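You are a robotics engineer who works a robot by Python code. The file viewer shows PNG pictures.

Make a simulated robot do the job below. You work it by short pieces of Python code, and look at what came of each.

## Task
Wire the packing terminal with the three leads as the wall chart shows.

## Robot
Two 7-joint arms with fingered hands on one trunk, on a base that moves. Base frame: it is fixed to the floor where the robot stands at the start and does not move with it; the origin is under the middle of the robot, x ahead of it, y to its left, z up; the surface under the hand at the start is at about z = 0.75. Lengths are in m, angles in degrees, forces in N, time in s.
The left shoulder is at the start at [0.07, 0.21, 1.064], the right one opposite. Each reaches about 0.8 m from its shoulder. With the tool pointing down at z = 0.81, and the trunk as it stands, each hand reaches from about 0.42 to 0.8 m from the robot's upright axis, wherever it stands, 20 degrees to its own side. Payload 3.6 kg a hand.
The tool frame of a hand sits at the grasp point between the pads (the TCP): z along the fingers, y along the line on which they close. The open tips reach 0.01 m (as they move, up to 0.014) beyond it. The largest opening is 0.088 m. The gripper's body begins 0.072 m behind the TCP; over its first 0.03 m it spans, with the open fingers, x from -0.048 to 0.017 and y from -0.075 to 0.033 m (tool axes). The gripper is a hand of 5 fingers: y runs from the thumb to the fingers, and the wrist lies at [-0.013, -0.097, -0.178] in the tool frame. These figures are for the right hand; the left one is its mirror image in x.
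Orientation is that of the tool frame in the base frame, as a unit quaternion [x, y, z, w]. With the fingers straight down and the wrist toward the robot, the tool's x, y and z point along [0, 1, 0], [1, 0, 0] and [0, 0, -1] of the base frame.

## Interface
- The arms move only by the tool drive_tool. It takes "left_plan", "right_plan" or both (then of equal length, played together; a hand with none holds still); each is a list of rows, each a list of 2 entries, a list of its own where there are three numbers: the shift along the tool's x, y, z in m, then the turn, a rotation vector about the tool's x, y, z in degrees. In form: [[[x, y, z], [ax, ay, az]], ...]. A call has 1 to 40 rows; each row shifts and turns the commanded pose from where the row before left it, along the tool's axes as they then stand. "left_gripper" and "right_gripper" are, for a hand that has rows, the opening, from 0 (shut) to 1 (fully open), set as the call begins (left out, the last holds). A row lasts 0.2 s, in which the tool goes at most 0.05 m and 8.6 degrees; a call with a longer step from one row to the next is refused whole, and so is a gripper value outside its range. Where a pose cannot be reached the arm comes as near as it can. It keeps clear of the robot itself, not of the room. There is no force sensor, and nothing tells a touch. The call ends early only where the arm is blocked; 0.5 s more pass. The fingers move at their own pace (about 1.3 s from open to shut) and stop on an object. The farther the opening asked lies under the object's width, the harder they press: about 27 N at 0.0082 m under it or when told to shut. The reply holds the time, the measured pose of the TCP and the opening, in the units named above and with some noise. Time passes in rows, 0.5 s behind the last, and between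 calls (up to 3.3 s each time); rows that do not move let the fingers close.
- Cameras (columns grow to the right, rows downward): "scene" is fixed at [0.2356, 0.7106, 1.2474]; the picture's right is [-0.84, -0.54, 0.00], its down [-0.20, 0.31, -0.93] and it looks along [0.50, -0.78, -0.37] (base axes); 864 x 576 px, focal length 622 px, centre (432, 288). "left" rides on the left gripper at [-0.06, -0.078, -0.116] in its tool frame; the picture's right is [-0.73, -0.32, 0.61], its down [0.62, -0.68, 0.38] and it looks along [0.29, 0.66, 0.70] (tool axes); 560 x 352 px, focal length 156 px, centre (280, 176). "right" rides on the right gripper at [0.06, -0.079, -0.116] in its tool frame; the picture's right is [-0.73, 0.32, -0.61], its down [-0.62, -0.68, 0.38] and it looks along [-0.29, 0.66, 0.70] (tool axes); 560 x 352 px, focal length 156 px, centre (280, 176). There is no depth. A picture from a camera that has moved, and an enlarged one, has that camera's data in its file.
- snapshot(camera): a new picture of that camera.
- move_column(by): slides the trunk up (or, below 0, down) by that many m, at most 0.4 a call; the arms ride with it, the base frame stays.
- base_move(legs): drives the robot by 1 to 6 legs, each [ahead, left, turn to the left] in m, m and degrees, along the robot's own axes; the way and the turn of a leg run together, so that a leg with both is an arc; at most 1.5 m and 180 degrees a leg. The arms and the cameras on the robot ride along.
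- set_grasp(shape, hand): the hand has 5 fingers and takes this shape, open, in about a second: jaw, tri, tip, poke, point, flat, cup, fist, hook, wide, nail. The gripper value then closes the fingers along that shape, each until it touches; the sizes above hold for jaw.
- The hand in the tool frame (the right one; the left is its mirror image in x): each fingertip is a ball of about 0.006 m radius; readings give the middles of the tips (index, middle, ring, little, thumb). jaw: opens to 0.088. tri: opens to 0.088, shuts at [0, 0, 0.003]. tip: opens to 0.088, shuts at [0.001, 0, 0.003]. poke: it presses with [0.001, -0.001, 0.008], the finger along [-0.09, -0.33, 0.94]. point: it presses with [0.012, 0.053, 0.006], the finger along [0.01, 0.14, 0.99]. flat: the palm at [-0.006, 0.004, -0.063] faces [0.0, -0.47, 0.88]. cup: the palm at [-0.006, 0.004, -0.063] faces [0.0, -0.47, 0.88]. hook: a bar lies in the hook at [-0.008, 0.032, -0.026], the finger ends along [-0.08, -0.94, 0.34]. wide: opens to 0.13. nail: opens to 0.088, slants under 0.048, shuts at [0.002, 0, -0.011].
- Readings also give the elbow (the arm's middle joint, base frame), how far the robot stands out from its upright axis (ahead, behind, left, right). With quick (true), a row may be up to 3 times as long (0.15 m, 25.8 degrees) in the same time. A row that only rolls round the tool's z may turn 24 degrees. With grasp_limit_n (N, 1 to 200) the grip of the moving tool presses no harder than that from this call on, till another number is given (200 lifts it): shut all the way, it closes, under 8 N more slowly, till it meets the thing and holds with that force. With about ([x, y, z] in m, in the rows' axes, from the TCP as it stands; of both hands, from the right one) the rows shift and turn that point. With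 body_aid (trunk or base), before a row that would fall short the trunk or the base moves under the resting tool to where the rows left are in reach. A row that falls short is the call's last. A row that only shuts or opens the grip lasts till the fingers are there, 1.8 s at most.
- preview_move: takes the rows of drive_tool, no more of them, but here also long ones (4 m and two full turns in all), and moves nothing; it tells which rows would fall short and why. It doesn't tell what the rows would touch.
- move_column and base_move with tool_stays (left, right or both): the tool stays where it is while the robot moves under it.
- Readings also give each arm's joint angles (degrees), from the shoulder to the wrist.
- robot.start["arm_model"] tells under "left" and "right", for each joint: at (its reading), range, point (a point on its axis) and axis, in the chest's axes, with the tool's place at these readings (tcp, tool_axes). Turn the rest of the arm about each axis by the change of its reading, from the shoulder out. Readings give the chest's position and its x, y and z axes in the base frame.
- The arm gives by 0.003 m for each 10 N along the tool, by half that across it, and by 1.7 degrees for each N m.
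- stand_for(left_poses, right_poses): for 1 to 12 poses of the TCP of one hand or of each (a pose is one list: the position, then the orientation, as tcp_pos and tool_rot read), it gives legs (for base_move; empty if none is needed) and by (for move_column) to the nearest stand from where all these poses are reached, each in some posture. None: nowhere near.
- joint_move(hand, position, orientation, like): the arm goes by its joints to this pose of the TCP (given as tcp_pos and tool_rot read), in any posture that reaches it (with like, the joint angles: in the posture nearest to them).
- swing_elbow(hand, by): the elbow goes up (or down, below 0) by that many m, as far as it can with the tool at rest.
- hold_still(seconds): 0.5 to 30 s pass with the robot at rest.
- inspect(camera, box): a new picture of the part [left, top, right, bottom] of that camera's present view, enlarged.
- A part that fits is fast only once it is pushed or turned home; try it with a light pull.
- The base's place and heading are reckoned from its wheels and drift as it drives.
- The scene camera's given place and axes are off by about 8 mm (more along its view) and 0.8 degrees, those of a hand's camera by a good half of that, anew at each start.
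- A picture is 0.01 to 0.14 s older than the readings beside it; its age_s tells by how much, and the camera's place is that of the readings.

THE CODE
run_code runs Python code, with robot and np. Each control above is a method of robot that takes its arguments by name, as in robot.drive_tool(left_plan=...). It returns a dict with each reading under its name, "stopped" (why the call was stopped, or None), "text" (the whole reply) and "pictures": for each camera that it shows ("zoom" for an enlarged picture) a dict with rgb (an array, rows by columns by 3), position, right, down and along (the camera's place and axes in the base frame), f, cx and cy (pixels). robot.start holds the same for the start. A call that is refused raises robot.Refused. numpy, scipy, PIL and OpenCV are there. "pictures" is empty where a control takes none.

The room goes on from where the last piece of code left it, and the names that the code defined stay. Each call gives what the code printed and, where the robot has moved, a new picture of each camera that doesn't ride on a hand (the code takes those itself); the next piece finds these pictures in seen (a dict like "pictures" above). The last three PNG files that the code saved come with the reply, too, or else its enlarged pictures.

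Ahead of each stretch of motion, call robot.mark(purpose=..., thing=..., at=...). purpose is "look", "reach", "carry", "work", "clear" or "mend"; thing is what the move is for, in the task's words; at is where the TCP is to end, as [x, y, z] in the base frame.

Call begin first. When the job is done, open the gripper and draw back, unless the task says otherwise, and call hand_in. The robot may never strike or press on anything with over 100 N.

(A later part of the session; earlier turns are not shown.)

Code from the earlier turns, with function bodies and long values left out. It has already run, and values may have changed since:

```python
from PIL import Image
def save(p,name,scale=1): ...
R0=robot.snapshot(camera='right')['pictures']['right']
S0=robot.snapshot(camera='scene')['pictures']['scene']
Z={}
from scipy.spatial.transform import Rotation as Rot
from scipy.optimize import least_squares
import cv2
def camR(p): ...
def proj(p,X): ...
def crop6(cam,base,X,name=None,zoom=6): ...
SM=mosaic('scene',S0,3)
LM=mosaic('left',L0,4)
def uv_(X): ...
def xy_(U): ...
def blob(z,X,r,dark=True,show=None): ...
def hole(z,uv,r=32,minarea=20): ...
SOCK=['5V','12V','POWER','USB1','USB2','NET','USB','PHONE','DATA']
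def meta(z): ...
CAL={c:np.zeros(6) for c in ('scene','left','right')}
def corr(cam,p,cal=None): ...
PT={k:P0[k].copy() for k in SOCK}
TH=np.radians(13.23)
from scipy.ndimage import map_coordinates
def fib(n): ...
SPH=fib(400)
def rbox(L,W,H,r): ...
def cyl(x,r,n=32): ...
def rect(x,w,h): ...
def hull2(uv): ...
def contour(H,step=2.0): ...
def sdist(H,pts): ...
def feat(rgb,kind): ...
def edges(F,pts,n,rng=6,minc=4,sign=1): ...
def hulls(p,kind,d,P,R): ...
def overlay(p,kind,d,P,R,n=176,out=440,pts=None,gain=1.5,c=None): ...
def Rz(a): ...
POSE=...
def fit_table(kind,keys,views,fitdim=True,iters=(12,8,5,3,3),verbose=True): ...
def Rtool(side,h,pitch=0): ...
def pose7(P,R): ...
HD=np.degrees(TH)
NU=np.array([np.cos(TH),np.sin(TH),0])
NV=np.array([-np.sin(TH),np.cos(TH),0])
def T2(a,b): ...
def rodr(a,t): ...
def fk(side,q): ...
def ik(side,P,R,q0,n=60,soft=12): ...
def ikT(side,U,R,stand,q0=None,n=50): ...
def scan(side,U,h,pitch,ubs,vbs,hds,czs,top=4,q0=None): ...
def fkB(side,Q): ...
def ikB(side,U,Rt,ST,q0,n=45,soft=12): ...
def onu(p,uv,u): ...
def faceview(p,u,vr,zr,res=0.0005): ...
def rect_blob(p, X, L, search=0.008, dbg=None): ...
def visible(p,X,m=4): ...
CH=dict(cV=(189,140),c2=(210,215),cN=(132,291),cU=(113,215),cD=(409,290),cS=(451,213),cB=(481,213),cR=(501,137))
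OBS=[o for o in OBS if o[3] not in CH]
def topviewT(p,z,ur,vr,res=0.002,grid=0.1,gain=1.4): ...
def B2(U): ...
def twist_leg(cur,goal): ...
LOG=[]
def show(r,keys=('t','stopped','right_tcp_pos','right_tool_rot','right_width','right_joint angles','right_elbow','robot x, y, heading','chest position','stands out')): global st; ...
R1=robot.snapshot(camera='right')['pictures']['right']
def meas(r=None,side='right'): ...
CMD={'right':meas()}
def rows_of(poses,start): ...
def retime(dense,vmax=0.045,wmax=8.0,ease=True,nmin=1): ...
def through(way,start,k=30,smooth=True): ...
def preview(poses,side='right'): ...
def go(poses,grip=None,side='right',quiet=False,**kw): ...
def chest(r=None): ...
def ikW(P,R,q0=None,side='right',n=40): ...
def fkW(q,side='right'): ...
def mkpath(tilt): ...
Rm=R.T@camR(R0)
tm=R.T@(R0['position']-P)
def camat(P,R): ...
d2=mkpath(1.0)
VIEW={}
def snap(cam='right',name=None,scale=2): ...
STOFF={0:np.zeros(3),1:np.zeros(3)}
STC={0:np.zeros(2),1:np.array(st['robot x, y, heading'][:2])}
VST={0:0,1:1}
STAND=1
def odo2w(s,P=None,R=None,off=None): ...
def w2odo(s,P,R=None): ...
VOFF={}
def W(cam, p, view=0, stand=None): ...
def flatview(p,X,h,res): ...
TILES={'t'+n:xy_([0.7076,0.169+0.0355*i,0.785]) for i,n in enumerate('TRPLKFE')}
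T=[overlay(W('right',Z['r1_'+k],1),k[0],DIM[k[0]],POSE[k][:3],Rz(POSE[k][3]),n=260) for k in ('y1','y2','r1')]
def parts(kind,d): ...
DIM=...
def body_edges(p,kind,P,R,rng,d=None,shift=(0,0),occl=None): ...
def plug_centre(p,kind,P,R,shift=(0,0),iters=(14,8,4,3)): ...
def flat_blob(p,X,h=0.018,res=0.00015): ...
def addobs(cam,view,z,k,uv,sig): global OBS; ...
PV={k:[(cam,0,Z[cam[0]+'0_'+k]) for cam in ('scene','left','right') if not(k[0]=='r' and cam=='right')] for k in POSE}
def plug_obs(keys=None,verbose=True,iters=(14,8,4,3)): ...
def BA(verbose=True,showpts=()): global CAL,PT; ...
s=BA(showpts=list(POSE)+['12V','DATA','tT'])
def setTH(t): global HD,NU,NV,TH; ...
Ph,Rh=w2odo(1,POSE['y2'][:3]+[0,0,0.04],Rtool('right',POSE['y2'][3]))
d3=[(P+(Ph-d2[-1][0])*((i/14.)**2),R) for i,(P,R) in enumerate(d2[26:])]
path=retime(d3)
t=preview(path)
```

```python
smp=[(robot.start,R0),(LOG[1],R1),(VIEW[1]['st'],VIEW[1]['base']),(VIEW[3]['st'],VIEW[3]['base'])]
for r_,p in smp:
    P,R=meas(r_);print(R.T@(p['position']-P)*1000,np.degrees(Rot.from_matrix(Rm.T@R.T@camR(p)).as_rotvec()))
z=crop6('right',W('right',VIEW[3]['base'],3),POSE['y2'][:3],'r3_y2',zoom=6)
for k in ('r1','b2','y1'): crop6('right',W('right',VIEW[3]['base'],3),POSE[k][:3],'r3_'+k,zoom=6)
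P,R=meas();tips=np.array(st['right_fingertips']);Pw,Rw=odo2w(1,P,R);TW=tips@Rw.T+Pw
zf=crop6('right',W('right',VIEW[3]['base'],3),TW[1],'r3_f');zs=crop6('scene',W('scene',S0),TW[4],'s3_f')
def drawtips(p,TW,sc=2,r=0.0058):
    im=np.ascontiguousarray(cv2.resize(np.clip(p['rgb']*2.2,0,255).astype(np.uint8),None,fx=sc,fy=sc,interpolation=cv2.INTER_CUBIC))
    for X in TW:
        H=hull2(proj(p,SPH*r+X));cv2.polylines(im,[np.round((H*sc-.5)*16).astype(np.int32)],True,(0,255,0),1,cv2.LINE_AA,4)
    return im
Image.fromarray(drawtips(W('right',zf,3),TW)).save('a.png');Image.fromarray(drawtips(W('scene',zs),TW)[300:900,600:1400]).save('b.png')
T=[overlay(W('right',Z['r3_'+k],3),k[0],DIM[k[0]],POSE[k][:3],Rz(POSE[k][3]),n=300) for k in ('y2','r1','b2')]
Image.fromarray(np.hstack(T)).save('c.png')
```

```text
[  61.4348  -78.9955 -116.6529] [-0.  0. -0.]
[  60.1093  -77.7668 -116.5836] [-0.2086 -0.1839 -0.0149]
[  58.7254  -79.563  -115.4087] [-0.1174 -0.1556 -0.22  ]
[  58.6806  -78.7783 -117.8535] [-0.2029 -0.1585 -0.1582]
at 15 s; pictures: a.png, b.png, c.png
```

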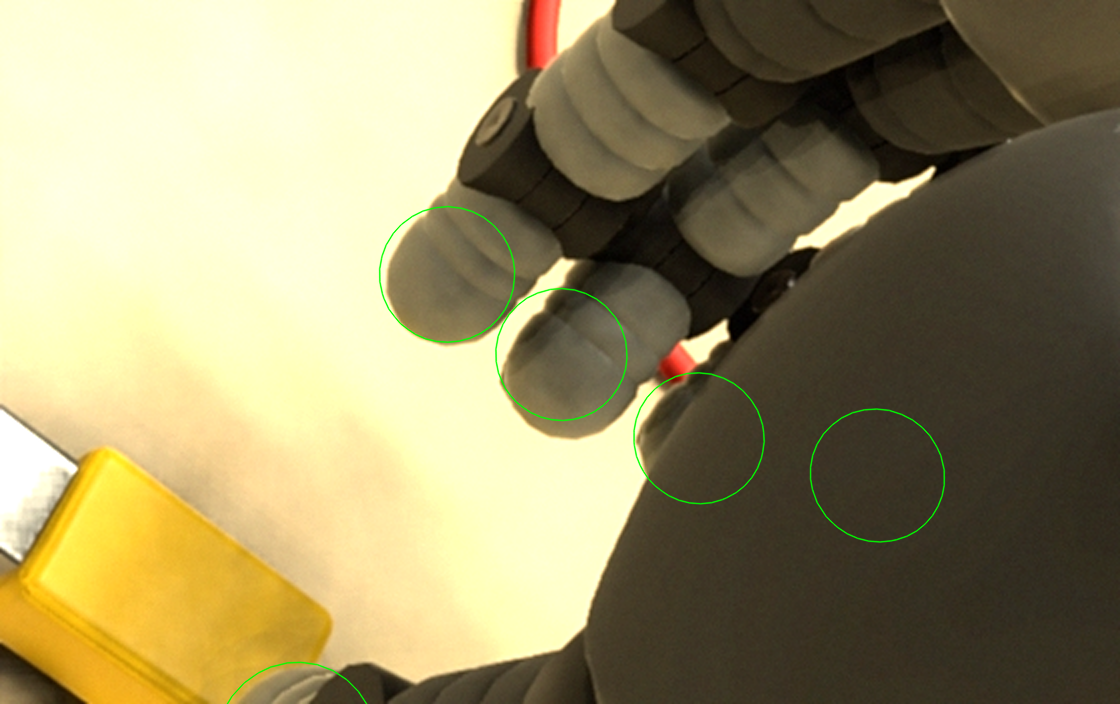

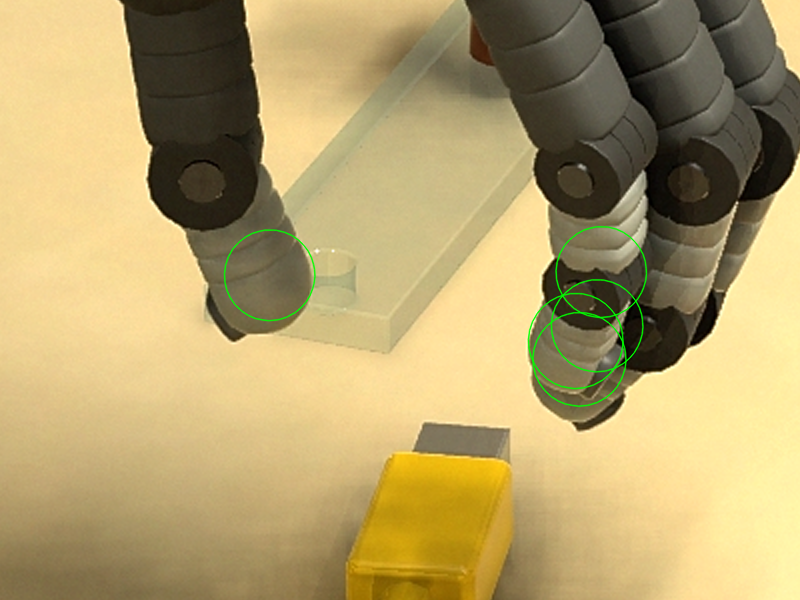

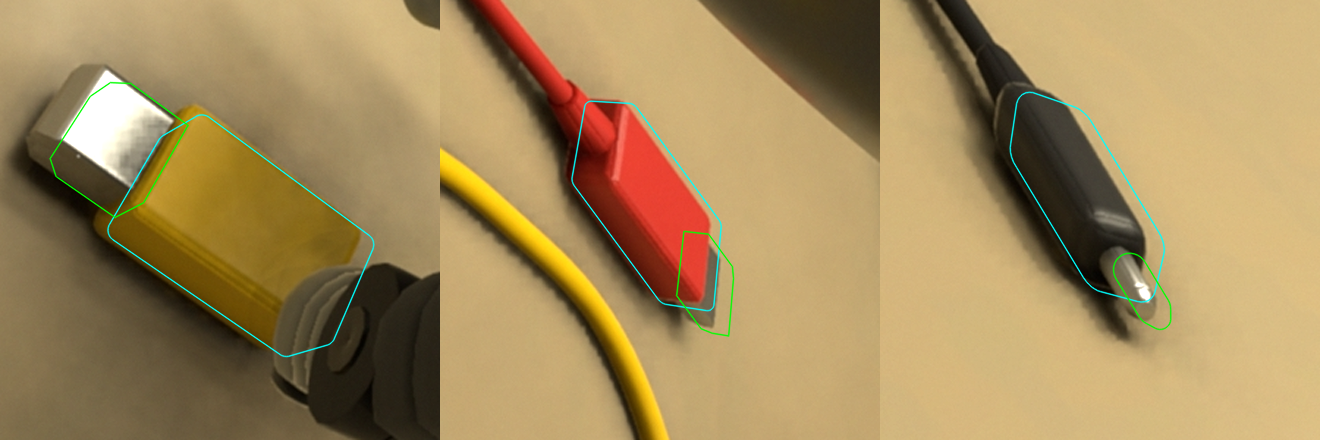

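```python
MS=[(meas(r_),meta(p)) for r_,p in smp]
def mount():
    global Rm,tm
    Rm=Rot.from_matrix([R.T@camR(p) for (P,R),p in MS]).mean().as_matrix()
    t=np.mean([R.T@(p['position']-P) for (P,R),p in MS],0);n=len(MS);tm=(t*n+np.array([.06,-.0785,-.116])*8)/(n+8)
mount();print(Rm.T,tm)
def tool_of(p): 
    R=camR(p)@Rm.T;return np.array(p['position'])-R@tm,R
TIPOBS=[('right',3,meta(zf),meta(zf),np.array([.0049,.0207,.0025]),np.array([226,140.]),3.0),('right',3,meta(zf),meta(zf),np.array([-.0087,.0213,.003]),np.array([284,186.]),3.5),('scene',3,meta(zs),meta(zf),np.array([0,-.022,.003]),np.array([433,293.]),2.0)]
import inspect as _i
def BA(verbose=True,showpts=()):
    global CAL,PT
    names=sorted({o[3] for o in OBS});cams=['scene','left','right'];ni={n:i for i,n in enumerate(names)}
    views=sorted({(o[0],o[1]) for o in OBS},key=lambda v:v[1]);vi={v:i for i,v in enumerate(views)};stands=sorted({VST[v] for c,v in views if c!='scene'}-{0})
    nP,nV=len(names),len(views)
    x0=np.concatenate([CAL[c] for c in cams]+[PT[n] for n in names]+[VOFF.get(v,np.zeros(6)) for v in views]+[STOFF[s] for s in stands]+[[TH]])
    oi=np.array([vi[(o[0],o[1])] for o in OBS]);pi=np.array([ni[o[3]] for o in OBS]);uv=np.array([o[4] for o in OBS]);sg=np.array([o[5] if len(o)>5 else 0.6 for o in OBS])
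    K=np.array([[o[2]['f'],o[2]['cx'],o[2]['cy']] for o in OBS]);vp={}
    for o in OBS: vp[(o[0],o[1])]=o[2]
    VP=np.array([vp[v]['position'] for v in views],float);VR=np.array([camR(vp[v]) for v in views]);vc=np.array([cams.index(v[0]) for v in views])
    vs=np.array([0 if v[0]=='scene' or VST[v[1]]==0 else 1+stands.index(VST[v[1]]) for v in views]);C=np.array([[0,0,0]]+[[*STC[s],0] for s in stands])[vs]
    vsig=np.array([[1e-6]*6 if v[0]=='scene' else [.00025]*3+[.0006]*3 for v in views])
    tipd=[]
    for cam,view,pm,ph,t,u_,s_ in TIPOBS:
        Pt,Rt=tool_of(ph);tipd.append((vi[(cam,view if cam!='scene' else 0)],vi[('right',view)],Pt+Rt@t,pm,u_,s_))
    def un(x): return x[:18].reshape(3,6),x[18:18+3*nP].reshape(-1,3),x[18+3*nP:18+3*nP+6*nV].reshape(-1,6),np.vstack([np.zeros(3),x[18+3*nP+6*nV:-1].reshape(-1,3)])
    def res(x):
        cal,P,V,S=un(x);Q=Rot.from_euler('z',S[vs,2:3]).as_matrix()
        Pc=np.einsum('nij,nj->ni',Q,VP-C)+C+S[vs]*[1,1,0];R=Q@VR
        Pc=Pc+np.einsum('nij,nj->ni',R,V[:,:3]);R=R@Rot.from_rotvec(V[:,3:]).as_matrix()
        Pc=Pc+np.einsum('nij,nj->ni',R,cal[vc,:3]);R=R@Rot.from_rotvec(cal[vc,3:]).as_matrix()
        q=np.einsum('nji,nj->ni',R[oi],P[pi]-Pc[oi]);e=(K[:,1:]+K[:,:1]*q[:,:2]/q[:,2:]-uv)/sg[:,None]
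        e=np.sign(e)*np.sqrt(8*(np.sqrt(1+e*e/4)-1));r=[e.ravel()]
        for j,h,X,pm,u_,s_ in tipd:
            q=(Q[h]@(X-C[h])+C[h]+S[vs[h]]*[1,1,0]-Pc[j])@R[j];r.append((np.array([pm['cx'],pm['cy']])+pm['f']*q[:2]/q[2]-u_)/s_)
        r+=[cal[0]/[.006,.006,.01,.009,.009,.009],(cal[1:]/[.003,.003,.005,.005,.005,.005]).ravel(),(V/vsig).ravel(),(S[1:]/[.02,.02,.03]).ravel()]
        nu=np.array([np.cos(x[-1]),np.sin(x[-1]),0])
        def same(a,s): a=np.array(a);return (a-a.mean())/s
        r+=[same([P[ni[k],2] for k in SOCK],2e-4),same([P[ni[k]]@nu for k in SOCK],2e-4),same([P[ni[k]]@nu for k in CH if k in ni],3e-4),same([P[ni[k],2] for k in TILES],2e-4),same([P[ni[k],2]-DIM[k[0]][2]/2 for k in ni if k[0] in 'yrb' and k[1] in '12'],4e-4)]
        return np.concatenate(r)
    s=least_squares(res,x0,x_scale=0.001,max_nfev=25);cal,P,V,S=un(s.x)
    CAL={c:cal[i] for i,c in enumerate(cams)}
    for n in names:
        PT[n]=P[ni[n]]
        if n in POSE: POSE[n][:3]=PT[n]
    for v in views: VOFF[v]=V[vi[v]]
    for i,s_ in enumerate(stands): STOFF[s_]=S[i+1]
    setTH(s.x[-1])
    e=s.fun[:2*len(OBS)].reshape(-1,2);sd=np.sqrt(np.diag(np.linalg.inv(s.jac.T@s.jac)))
    if verbose:
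        for i,c in enumerate(cams): print(c,np.round(CAL[c][:3]*1000,1),np.round(np.degrees(CAL[c][3:]),2),'sd',np.round(sd[6*i:6*i+3]*1000,1),np.round(np.degrees(sd[6*i+3:6*i+6]),2))
        print('TH',np.degrees(s.x[-1]),'rms',np.sqrt((e**2).mean()),[(o[0],o[1],o[3],np.round(ee,1).tolist()) for o,ee in zip(OBS,e) if np.abs(ee).max()>2],'tips',np.round(s.fun[2*len(OBS):2*len(OBS)+2*len(tipd)],1))
        print('stands',{k:np.round(v*[1000,1000,57.3],2).tolist() for k,v in STOFF.items()})
        print('views',{v:np.round(VOFF[v]*([1000]*3+[57.3]*3),2).tolist() for v in views[-3:] if v[0]!='scene'})
        for n in showpts: print(n,PT[n],uv_(PT[n]),'sd',np.round(sd[18+3*ni[n]:21+3*ni[n]]*1000,1))
    return s
for k in ('y2','r1','b2'): PV[k].append(('right',3,Z['r3_'+k]))
plug_obs(verbose=False);BA(verbose=False)
for kind in 'yrb':
    keys=[kind+'1',kind+'2'];keep={k:POSE[k].copy() for k in keys}
    x=np.concatenate([POSE[k] for k in keys]+[DIM[kind][:4],[0]])
    for rng in (5,3,3):
        d=np.concatenate([x[8:12],DIM[kind][4:]])
        data=[(i,W(c,z,v),body_edges(W(c,z,v),kind,x[4*i:4*i+3],Rz(x[4*i+3]),rng,d=d)) for i,k in enumerate(keys) for c,v,z in PV[k]]
        def res(x):
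            body=rbox(*x[8:12]);return np.concatenate([sdist(hull2(proj(p,body@Rz(x[4*i+3]).T+x[4*i:4*i+3])),e)-x[12] for i,p,e in data]+[[x[12]*5]])
        s=least_squares(res,x,x_scale=[.001,.001,.001,1]*2+[.001]*4+[1],loss='soft_l1',f_scale=0.5);x=s.x
    print(kind,x[:8],x[8:12]*1000,x[12],np.median(np.abs(s.fun)));DIM[kind][:4]=x[8:12]
    for i,k in enumerate(keys): POSE[k]=x[4*i:4*i+4].copy()
plug_obs(verbose=True,iters=(5,3,3));BA(showpts=list(POSE)+['12V','DATA'])
print('tool',tool_of(VIEW[3]['base'])[0],'cmd',CMD['right'][0])
```

```text
[[-0.7259  0.3235 -0.607 ]
 [-0.624  -0.6809  0.3833]
 [-0.2893  0.657   0.6962]] [ 0.0599 -0.0786 -0.1162]
y [  0.8168   0.0765   0.7575 -65.8867   0.7255   0.0355   0.7574 -65.7409] [30.1749 17.1656 13.4065  2.4383] -0.5536729423188406 0.12029666675918815
r [ 0.6175  0.2348  0.7557 96.4713  0.5181  0.2235  0.7554 96.4695] [30.0762 17.0317 10.1693  2.1051] -0.578293569793037 0.12220849677621004
b [ 0.7624 -0.2363  0.756  90.4803  0.6624 -0.2359  0.7554 90.805 ] [33.0521 14.5927 17.3218  5.5805] -3.8845076481284404 0.4474853728116064
y1 scene 0 [-0.   0.  -0.5] 0.09
y1 left 0 [ 0.1 -0.  -0.5] 0.06
y1 right 0 [-0.2 -0.1 -0.7] 0.06
y2 scene 0 [ 0.1 -0.  -0.6] 0.11
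y2 left 0 [ 0.1 -0.  -0.5] 0.05
y2 right 0 [-0.3 -0.2 -0.7] 0.04
y2 right 1 [-0.2 -0.4 -0.4] 0.06
y2 right 3 [ 0.2  0.1 -0.6] 0.08
r1 scene 0 [ 0.1 -0.  -0.7] 0.1
r1 left 0 [-0.1  0.1 -0.7] 0.09
r1 right 1 [ 0.2 -0.3 -0.4] 0.09
r1 right 3 [ 0.1  0.1 -0.5] 0.1
r2 scene 0 [ 0.1 -0.  -0.6] 0.07
r2 left 0 [-0.7  0.  -1. ] 0.13
b1 scene 0 [-2.4  2.7 -1.6] 0.72
b1 left 0 [-1.6  2.8 -2.5] 0.34
b1 right 0 [ 0.2 -0.  -3.3] 0.1
b2 scene 0 [-0.3  2.4 -2.7] 0.39
b2 left 0 [-3.9  4.9 -2.3] 0.41
b2 right 0 [ 0.3 -0.4 -3.5] 0.11
b2 right 3 [-3.7 -0.3 -0.7] 0.92
scene [ -4.   -2.5 -14.4] [-0.61  0.03  0.07] sd [1.9 1.2 1.8] [0.06 0.1  0.09]
left [-0.  -1.7 -4.2] [-0.3   0.15  0.02] sd [1.2 1.  0.9] [0.1  0.1  0.08]
right [2.  2.  3.5] [ 0.21 -0.31  0.24] sd [0.4 0.5 0.4] [0.08 0.07 0.05]
TH 12.978953482103748 rms 0.4115261778980954 [('scene', 0, 'b2', [-0.8, -2.1]), ('right', 3, 'b2', [2.6, -1.2])] tips [ 0.1  0.1 -0.6 -0.3  0.2 -0.5]
stands {0: [0.0, 0.0, 0.0], 1: [3.24, 5.77, 0.03]}
views {('right', 1): [0.03, 0.01, 0.01, 0.0, 0.0, -0.01], ('right', 2): [0.02, 0.02, 0.0, -0.0, 0.0, -0.0], ('right', 3): [-0.04, -0.02, 0.0, 0.0, -0.0, 0.01]}
y1 [0.8172 0.0764 0.7572] [ 0.8135 -0.1091  0.7572] sd [1.  1.  0.6]
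y2 [0.7255 0.0355 0.7573] [ 0.7149 -0.1284  0.7573] sd [0.8 0.9 0.5]
r1 [0.6177 0.2349 0.7555] [0.6547 0.0902 0.7555] sd [1.  1.1 0.5]
r2 [0.5182 0.2236 0.7554] [0.5552 0.1015 0.7554] sd [0.9 1.2 0.6]
b1 [ 0.7609 -0.2333  0.7587] [ 0.689  -0.3982  0.7587] sd [1.3 1.3 0.6]
b2 [ 0.6622 -0.2333  0.7582] [ 0.5929 -0.3761  0.7582] sd [0.9 1.  0.6]
12V [0.8747 0.1728 0.7909] [ 0.8911 -0.0281  0.7909] sd [1.  1.1 0.6]
DATA [ 1.0021 -0.3798  0.791 ] [ 0.8912 -0.5951  0.791 ] sd [1.3 1.  0.6]
tool [0.7204 0.03   0.7988] cmd [0.7211 0.031  0.7958]
at 15 s; pictures: none, as the robot has not moved
```

```python
DIM['y'][:4]=[.030,.017,.013,.002];DIM['r'][:4]=[.030,.017,.010,.002];DIM['b'][:4]=[.027,.012,.012,.003]
OBS=[o for o in OBS if o[3] not in('b1','b2')];BA(showpts=['y2','12V'])
ZT=np.mean([POSE[k][2]-DIM[k[0]][2]/2 for k in('y1','y2','r1','r2')]);print('table',ZT)
NV_=[3]
def look(name=None):
    # hand picture at rest: gives the exact tool pose
    p=snap('right',name);NV_[0]+=1;v=NV_[0];VST[v]=STAND;VIEW[v]=dict(base=p,st=dict(st),stand=STAND)
    MS.append((meas(),meta(p)));P,R=tool_of(p);old=CMD['right'];CMD['right']=(P,R)
    print('view',v,'tool(room) uvz',uv_(odo2w(STAND,P)[0]),'vs aim mm',np.round(uv_(P-old[0])*1000,1),'deg',np.round(uv_(np.degrees(Rot.from_matrix(R@old[1].T).as_rotvec())),2))
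    return v,p
def grasp_pose(Pp,yaw,lean,dx=0.0025,h=0.0105):
    R=Rtool('right',yaw,lean);d=np.array([np.cos(np.radians(yaw)),np.sin(np.radians(yaw)),0])
    P=np.array([Pp[0],Pp[1],ZT+h])-d*(dx+0.003*np.sin(np.radians(lean)))+R[:,1]*0.0005
    return w2odo(STAND,P,R)
CMD['right']=tool_of(VIEW[3]['base'])
Pg,Rg=grasp_pose(POSE['y2'][:3],POSE['y2'][3],4,h=0.0112)
path=retime(through([(Pg+[0,0,0.016],Rg),(Pg,Rg)],CMD['right']),vmax=0.016);t=preview(path)
if 'every row' in t:
    go(path);v,p=look()
    z=crop6('right',W('right',p,v),POSE['y2'][:3],'r4_y2');P,R=odo2w(STAND,*tool_of(p));TW=np.array(st['right_fingertips'])@R.T+P
    Image.fromarray(drawtips(W('right',z,v),TW)).save('a.png')
    z=crop6('scene',W('scene',S0),POSE['y2'][:3]+[0,0,0.01]);Image.fromarray(drawtips(W('scene',z),TW)[250:900,500:1300]).save('b.png')
```

```text
scene [ -3.5  -2.3 -13.4] [-0.61  0.02  0.11] sd [1.9 1.2 1.9] [0.06 0.1  0.09]
left [ 0.2 -1.6 -4.3] [-0.3   0.15  0.03] sd [1.2 1.1 0.9] [0.11 0.11 0.08]
right [2.1 2.  3.5] [ 0.19 -0.32  0.21] sd [0.4 0.5 0.5] [0.08 0.07 0.05]
TH 12.983995815050513 rms 0.11295856266131776 [] tips [-0.  -0.  -0.7 -0.4 -0.1 -0.5]
stands {0: [0.0, 0.0, 0.0], 1: [2.83, 4.97, 0.09]}
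views {('right', 1): [0.04, 0.0, 0.03, 0.0, 0.0, -0.0], ('right', 2): [0.03, 0.02, 0.01, -0.0, 0.0, -0.0], ('right', 3): [-0.07, 0.0, -0.01, -0.0, -0.0, -0.0]}
y2 [0.7254 0.0354 0.7574] [ 0.7148 -0.1285  0.7574] sd [0.8 1.  0.5]
12V [0.8741 0.1726 0.7911] [ 0.8906 -0.0282  0.7911] sd [1.  1.1 0.6]
table 0.7508728908539684
4 rows: every row is in reach
right fingertips at the last pose, as now bent (base frame): [[0.704, 0.018, 0.758], [0.697, 0.031, 0.757], [0.691, 0.044, 0.759], [0.684, 0.055, 0.768], [0.741, 0.04, 0.757]]
t 16.4; stopped None; right_width 0.0304; right_joint angles [36.4, 82.8, -123.1, 60.4, 137.5, -55.3, 164.6]; right_elbow [0.6578, 0.1458, 1.1918]; 
  tcp [0.7178 0.0309 0.7603] uvz [ 0.7064 -0.1312  0.7603] err mm (uvz) [-2.8 -0.3 -1.8] deg [-0.04 -0.07 -0.24]
view 4 tool(room) uvz [ 0.7114 -0.1261  0.7605] vs aim mm [-2.3 -0.2 -1.5] deg [-0.03 -0.03 -0.14]
at 16 s; pictures: scene, a.png, b.png
```

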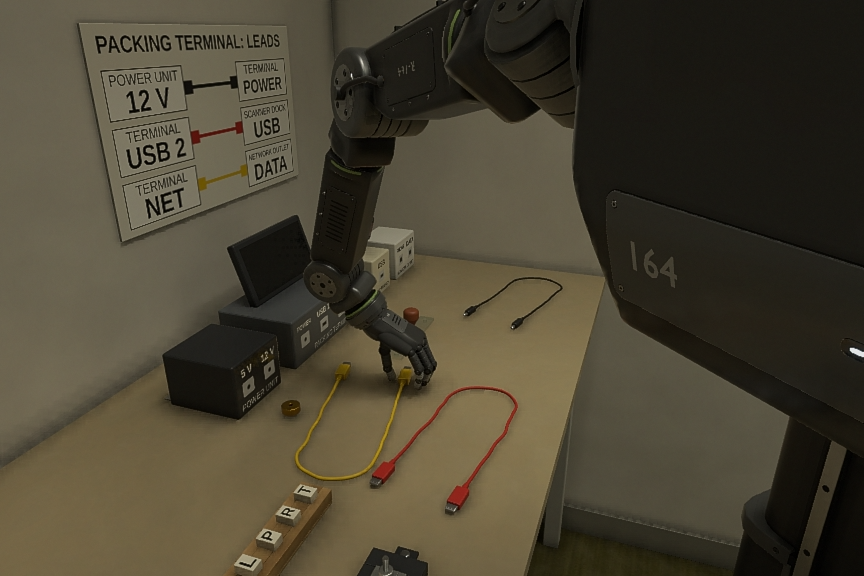

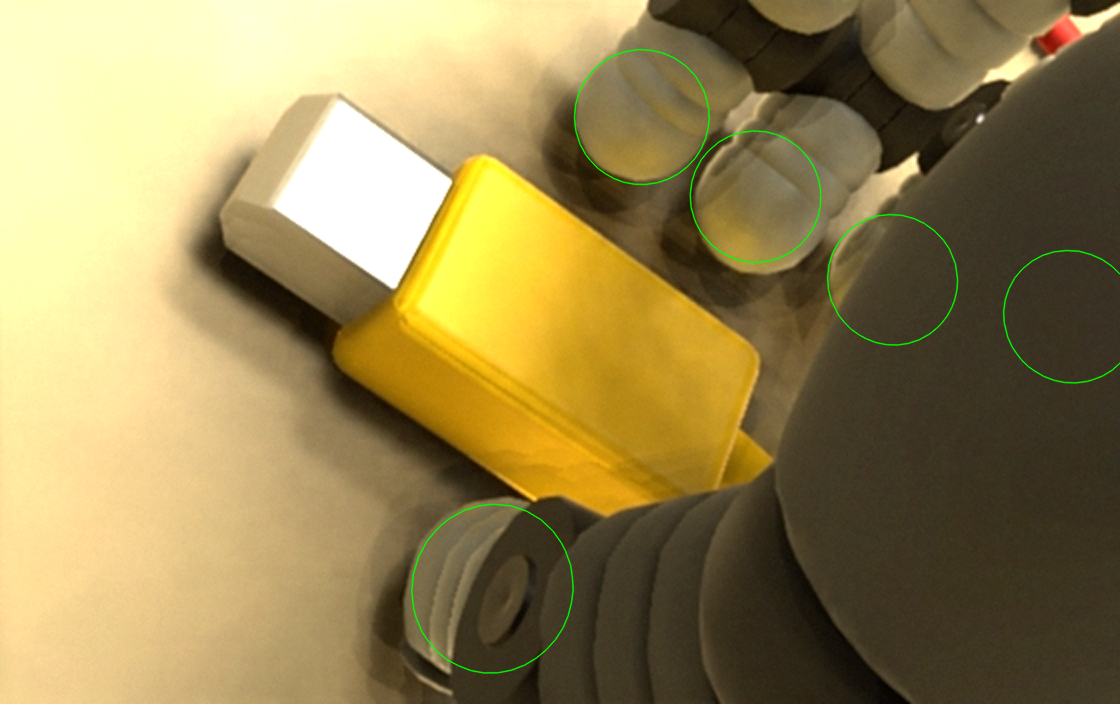

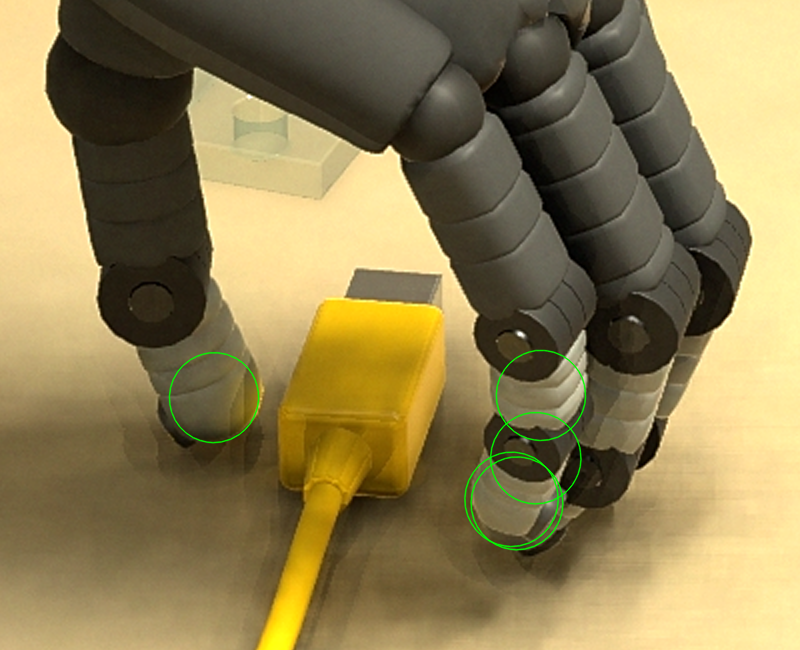

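```python
print(VIEW[3]['base']['position'],Z['r3_f']['position'])
p2=snap('right');print(VIEW[4]['base']['position'],p2['position'],VIEW[4]['base']['along'],p2['along'])
def fit6(kind,views,P,R,iters=(8,5,3,3),prior=(0.004,0.1),occl=None,use_tip=False,edge0=-0.55,verbose=True):
    x=np.zeros(6);body=parts(kind,DIM[kind])[0]
    def pose(x): return P+R@x[:3],R@Rot.from_rotvec(x[3:]).as_matrix()
    for rng in iters:
        data=[(p,body_edges(p,kind,*pose(x),rng,occl=None if occl is None else occl[i])) for i,p in enumerate(views)]
        def res(x):
            P_,R_=pose(x);return np.concatenate([sdist(hull2(proj(p,body@R_.T+P_)),e)-edge0 for p,e in data if len(e)]+[x[:3]/prior[0],x[3:]/prior[1]])
        s=least_squares(res,x,x_scale=[.001]*3+[.02]*3,loss='cauchy',f_scale=0.5);x=s.x
    if verbose: print('fit',np.round(x[:3]*1000,2),np.round(np.degrees(x[3:]),1),'med',round(np.median(np.abs(s.fun)),2),[len(e) for p,e in data])
    return (*pose(x),data)
zr=crop6('right',W('right',p2,4),POSE['y2'][:3]);zs=crop6('scene',W('scene',S0),POSE['y2'][:3])
Pp,Rp,data=fit6('y',[W('right',zr,4),W('scene',zs)],POSE['y2'][:3],Rz(POSE['y2'][3]))
Pt,Rt=odo2w(STAND,*tool_of(p2));print('in tool',Rt.T@(Pp-Pt)*1000,Rt.T@Rp)
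Image.fromarray(np.hstack([overlay(p,'y',DIM['y'],Pp,Rp,n=n,out=600,pts=e,gain=2) for (p,e),n in zip(data,(340,200))])).save('a.png')
```

```text
[0.817  0.0083 0.9148] [0.817  0.0083 0.9148]
[0.811  0.016  0.8807] [0.811  0.016  0.8807] [-0.6974 -0.0485 -0.7151] [-0.6974 -0.0485 -0.7151]
fit [ 1.17  0.28 -0.71] [-0.1 -0.1 -0.1] med 0.19 [157, 142]
in tool [ 3.8895 -3.123   4.1015] [[ 0.9977 -0.0014  0.0682]
 [-0.0013 -1.     -0.0016]
 [ 0.0682  0.0015 -0.9977]]
at 16 s; pictures: a.png
```

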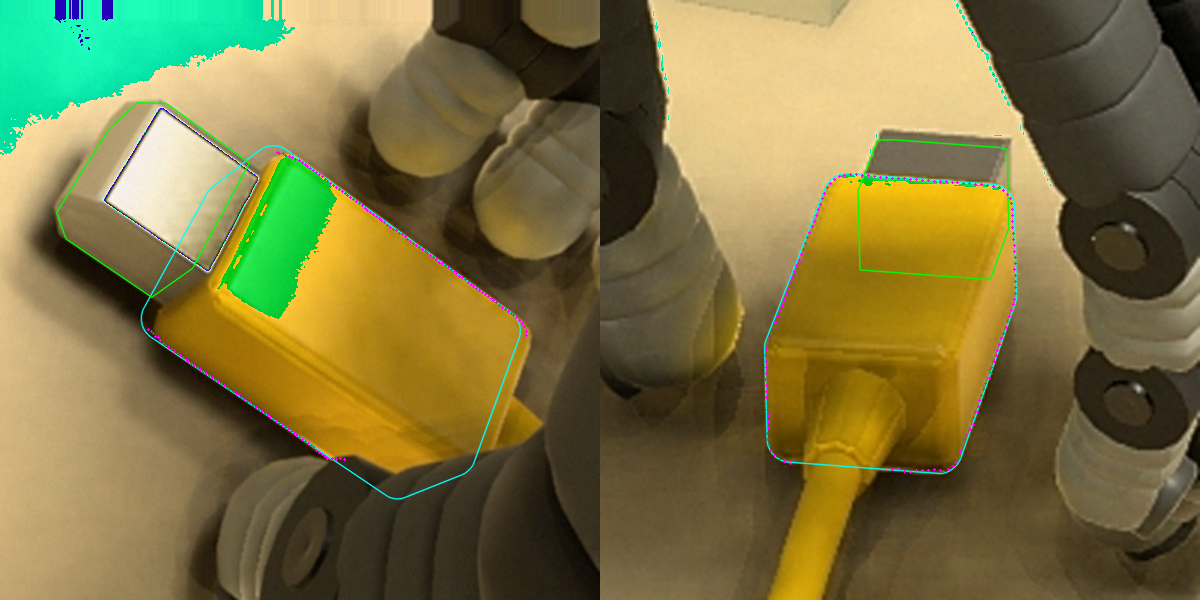

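```python
P,R=CMD['right'];P2=P+R@[0,-0.002,0]+[0,0,0.0004]
r=go([(P2,R)]*3,grip=0.09);print(r['right_fingertips'])
v,p=look()
zr=crop6('right',W('right',p,v),POSE['y2'][:3]+[0.002,-0.004,0]);zs=crop6('scene',W('scene',S0),POSE['y2'][:3])
Image.fromarray(np.hstack([np.clip(zr['rgb']*1.8,0,255).astype(np.uint8),np.clip(zs['rgb'][112:464,232:632]*1.8,0,255).astype(np.uint8)])).resize((1728,634),Image.LANCZOS).save('a.png')
```

```text
t 17.6; stopped None; right_width 0.0134; right_joint angles [36.3, 82.3, -122.9, 59.5, 137.7, -55.9, 164.4]; right_elbow [0.6608, 0.1467, 1.1888]; 
  tcp [0.722  0.0315 0.7599] uvz [ 0.7106 -0.1315  0.7599] err mm (uvz) [ 1.8 -0.9 -1. ] deg [-0.12  0.03 -0.01]
[[-0.0001, 0.0143, 0.0035], [-0.0098, 0.0122, 0.0037], [-0.0236, 0.0087, 0.0013], [-0.0362, 0.0105, -0.0098], [0.0019, -0.0071, 0.0013]]
view 5 tool(room) uvz [ 0.7131 -0.1249  0.7604] vs aim mm [-0.3  0.9 -0.6] deg [-0.07  0.12  0.14]
at 18 s; pictures: scene, a.png
```

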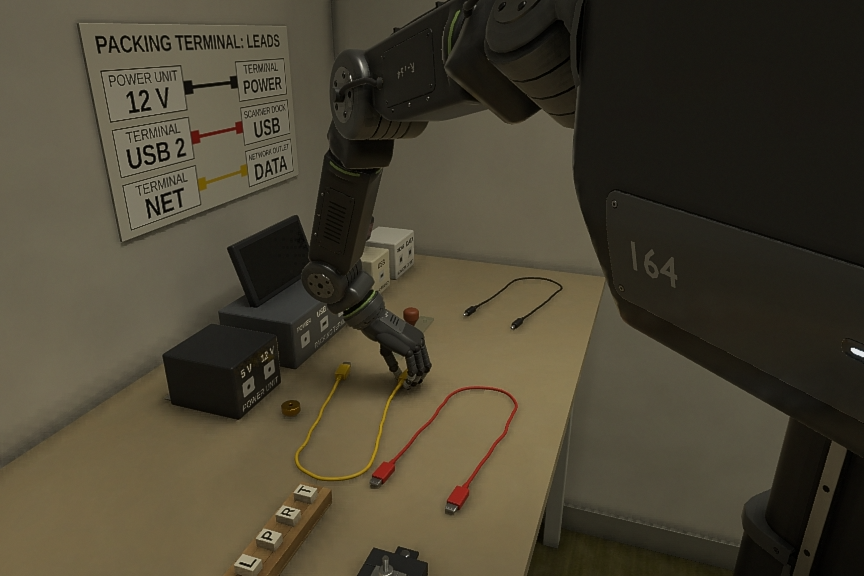

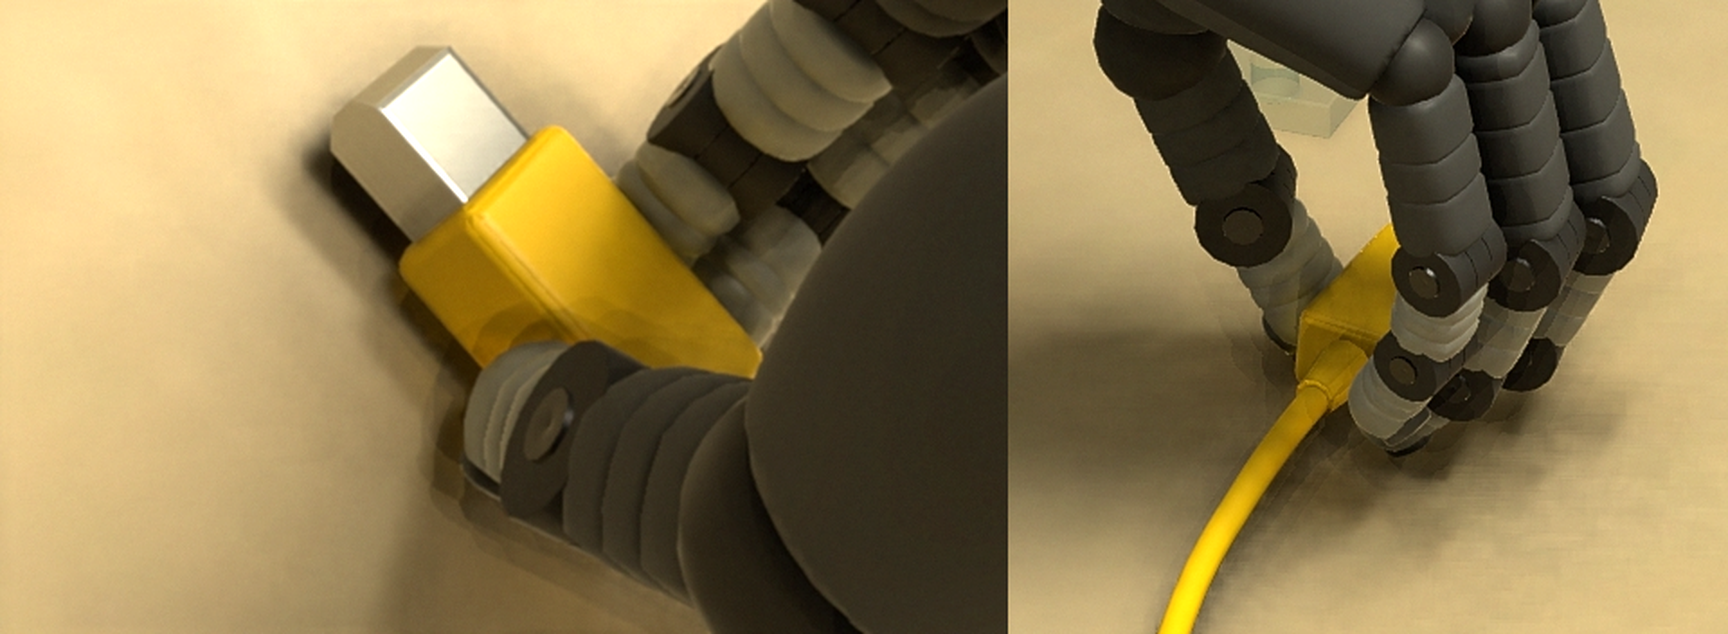

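```python
def overlay(p,kind,d,P,R,n=176,out=440,pts=None,gain=1.5,c=None,extra=None):
    c=proj(p,P+R[:,0]*0.004) if c is None else c;o=np.round(c-n/2);s=out/n
    t=cv2.getRectSubPix(p['rgb'],(n,n),(o[0]+(n-1)/2,o[1]+(n-1)/2));t=cv2.resize(t,(out,out),interpolation=cv2.INTER_CUBIC)
    t=np.ascontiguousarray(np.clip(t*float(gain),0,255).astype(np.uint8))
    for H,col in list(zip(hulls(p,kind,d,P,R)[:2],[(0,255,255),(0,255,0)]))+[(proj(p,q),(255,255,255)) for q in (extra or [])]:
        cv2.polylines(t,[np.round(((H-o)*s-.5)*16).astype(np.int32)],True,col,1,cv2.LINE_AA,4)
    if pts is not None:
        for q in pts: cv2.circle(t,tuple(np.round((q-o)*s-.5).astype(int)),1,(255,0,255),-1)
    return t
def chroma(rgb,kind):
    a=cv2.GaussianBlur(rgb.astype(np.float32),(0,0),0.7);R,G,B=a[...,0],a[...,1],a[...,2];S=R+G+B+12
    if kind=='y': return 200*((R+G)/2-B)/S
    if kind=='r': return 150*(R-G)/S
    return -a.mean(2)
def col_edges(p,kind,P,R,rng,d=None,occl=None):
    d=DIM[kind] if d is None else d
    Hs=hulls(p,kind,d,P,R);front=(p['position']-P)@R[:,0]>d[0]/2
    F=cv2.GaussianBlur(feat(p['rgb'],kind),(0,0),0.7);Cc=chroma(p['rgb'],kind)
    def good(e,n):
        if kind=='b': return np.ones(len(e),bool)
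        a=e-3*n;b=e+3.5*n;f=lambda q:map_coordinates(Cc,[q[:,1]-.5,q[:,0]-.5],order=1,mode='nearest')
        return (f(a)>(52 if kind=='y' else 45))&(f(b)<(52 if kind=='y' else 40))
    pts,n=contour(Hs[0]);m=sdist(Hs[2],pts)>2.5
    if front or kind=='b': m&=sdist(Hs[1],pts)>2.5
    if occl is not None: m&=~occl(pts)
    e,ok=edges(F,pts[m],n[m],rng);e1=e[ok&good(e,n[m])];e2=np.zeros((0,2))
    if front:
        pts,n=contour(Hs[1]);m=sdist(Hs[0],pts)<-3
        if occl is not None: m&=~occl(pts)
        if m.any(): e,ok=edges(F,pts[m],-n[m],rng);e2=e[ok&good(e,-n[m])]
    return e1,e2
def fit6(kind,views,P,R,iters=(10,6,4,3),prior=(0.006,0.2),occl=None,edge0=-0.55,verbose=True,fittip=False):
    x=np.zeros(8);d0=DIM[kind].copy();prior=np.concatenate([np.ones(3)*prior[0],np.ones(3)*prior[1],[0.002 if fittip else 1e-6]*2])
    def pose(x): return P+R@x[:3],R@Rot.from_rotvec(x[3:6]).as_matrix()
    def dims(x): d=d0.copy();d[5:7]+=x[6:];return d
    body=parts(kind,d0)[0]
    for rng in iters:
        data=[(p,*col_edges(p,kind,*pose(x),rng,d=dims(x),occl=None if occl is None else occl[i])) for i,p in enumerate(views)]
        def res(x):
            P_,R_=pose(x);tip=parts(kind,dims(x))[1];r=[]
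            for p,e1,e2 in data:
                if len(e1): r.append(sdist(hull2(proj(p,body@R_.T+P_)),e1)-edge0)
                if len(e2): r.append(-sdist(hull2(proj(p,tip@R_.T+P_)),e2)-edge0)
            return np.concatenate(r+[x/prior])
        s=least_squares(res,x,x_scale=[.001]*3+[.02]*3+[.001]*2,loss='cauchy',f_scale=max(0.5,rng/6));x=s.x
    sd=np.sqrt(np.diag(np.linalg.inv(s.jac.T@s.jac)))
    if verbose: print('fit',np.round(x[:3]*1000,2),np.round(np.degrees(x[3:6]),1),'tip',np.round(dims(x)[5:7]*1000,2),'med',round(np.median(np.abs(s.fun)),2),[(len(a),len(b)) for p,a,b in data],'sd',np.round(sd[:3]*1000,2),np.round(np.degrees(sd[3:6]),1))
    return (*pose(x),[(p,np.vstack([a,b])) for p,a,b in data])
DIM['y'][4:]=[.012,.012,.008,.0025,.0012]
Pp,Rp,data=fit6('y',[W('right',Z['r4_y2'],4),W('right',Z['r3_y2'],3),W('scene',Z['s0_y2']),W('right',Z['r0_y2'],0),W('left',Z['l0_y2'],0)],POSE['y2'][:3],Rz(POSE['y2'][3]),fittip=True,iters=(5,3,3))
T=[overlay(p,'y',DIM['y'],Pp,Rp,n=n,out=500,pts=e,gain=1.5) for (p,e),n in zip(data,(340,280,200))]
zr5,zs5=zr,zs
P5,R5,data=fit6('y',[W('right',zr,5),W('scene',zs)],Pp-NU*0.002,Rz(-14)@Rp,iters=(25,16,10,6,4,3))
T+=[overlay(p,'y',DIM['y'],P5,R5,n=n,out=500,pts=e,gain=1.7) for (p,e),n in zip(data,(340,200))]
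Image.fromarray(np.vstack([np.hstack(T[:3]),np.hstack(T[3:]+[T[0]*0])])).save('a.png')
Pt,Rt=odo2w(STAND,*tool_of(VIEW[5]['base']));print('in tool',Rt.T@(P5-Pt)*1000,Rt.T@R5,'rpy',Rot.from_matrix(R5).as_euler('xyz',degrees=True))
print('tips in plug frame',((np.array(st['right_fingertips'])@Rt.T+Pt-P5)@R5)*1000)
```

```text
fit [0.04 0.01 0.02] [-0.2 -0.1  0. ] tip [12.98  8.78] med 0.19 [(119, 47), (148, 41), (142, 0), (89, 0), (88, 0)] sd [0.05 0.02 0.03] [0.4 0.2 0.1]
fit [-0.9  -2.46  1.28] [ 6.8  0.1 -1.2] tip [12.  8.] med 0.14 [(89, 19), (51, 0)] sd [0.04 0.04 0.07] [1.8 0.3 0.2]
in tool [1.9589 3.1653 1.7836] [[ 0.9628  0.267   0.0411]
 [ 0.2611 -0.9588  0.1124]
 [ 0.0694 -0.0974 -0.9928]] rpy [  6.5686   0.0117 -80.8791]
tips in plug frame [[  1.0438 -11.3925  -0.5377]
 [ -8.8299 -11.9885  -1.3708]
 [-23.1971 -12.0837   0.0517]
 [-35.629  -16.092   10.7565]
 [ -2.7704   9.8733  -0.6757]]
at 18 s; pictures: a.png
```

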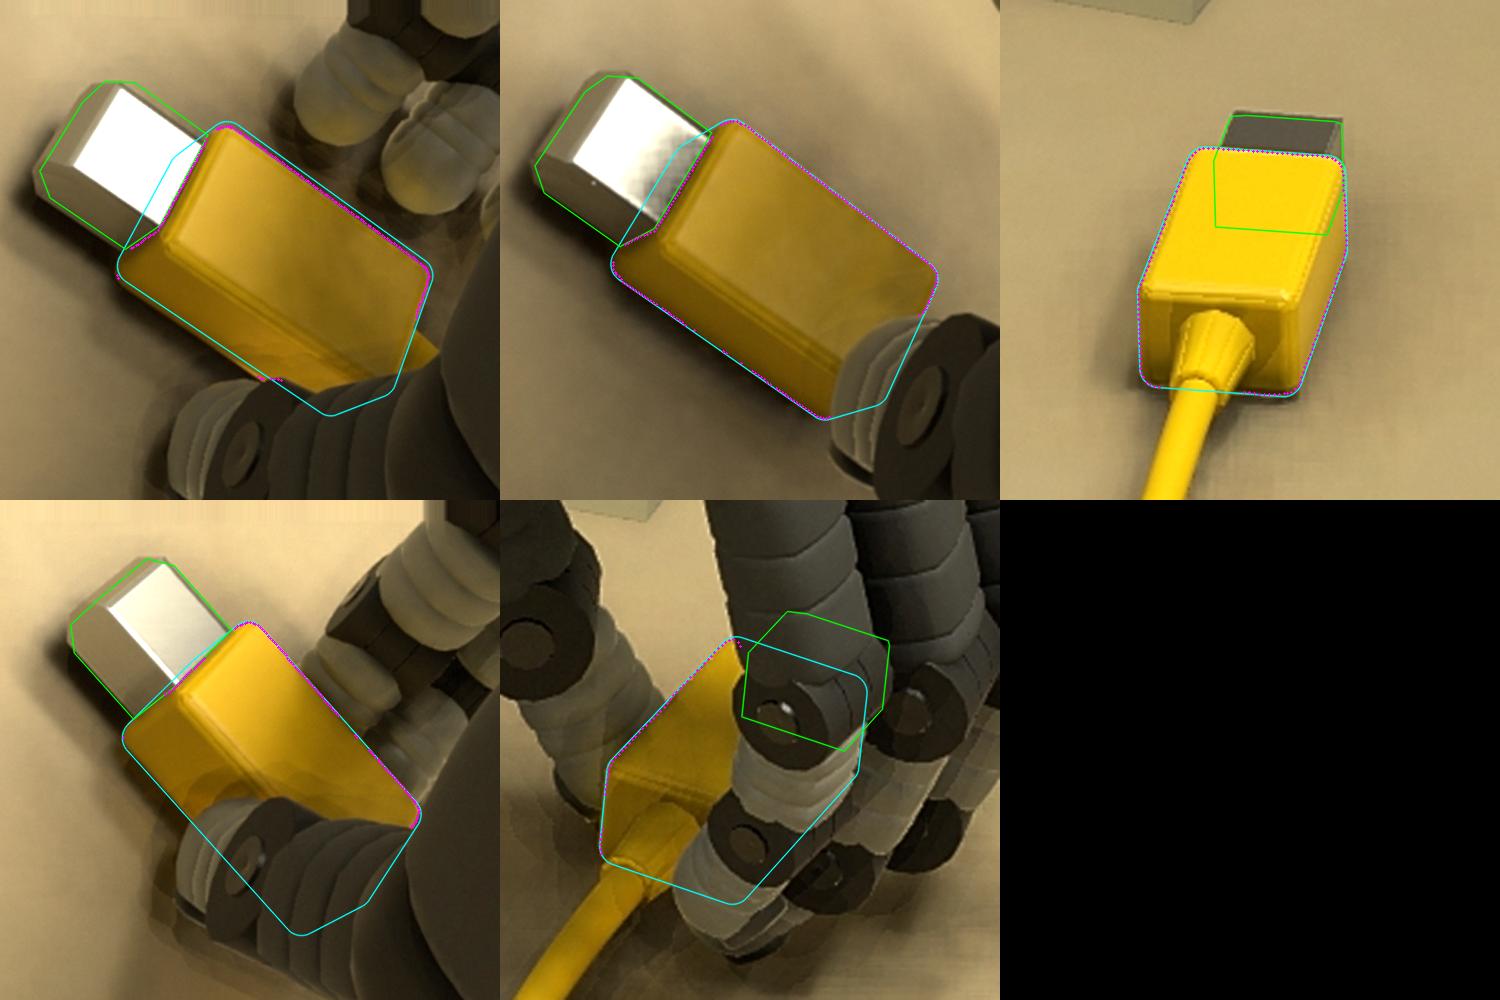

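```python
z=crop6('right',W('right',VIEW[5]['base'],5),P5+R5@[0.005,-0.02,0.025],zoom=3);p=W('right',z,5)
im=np.ascontiguousarray(cv2.resize(np.clip(z['rgb']*2.5,0,255).astype(np.uint8),None,fx=2,fy=2,interpolation=cv2.INTER_CUBIC))
for zz in (0,0.02,0.042):
    q=proj(p,np.array([[0.015,y,zz] for y in np.linspace(0.03,-0.05,9)])@R5.T+P5)*2
    cv2.polylines(im,[q.astype(np.int32)],False,(0,255,0),1,cv2.LINE_AA)
    for a in q: cv2.circle(im,tuple(a.astype(int)),2,(255,0,0),-1)
Image.fromarray(im).save('a.png')
z=crop6('scene',W('scene',S0),P5+[0,0,0.04],zoom=6);save(z,'b.png')
```

```text
at 18 s; pictures: a.png, b.png
```

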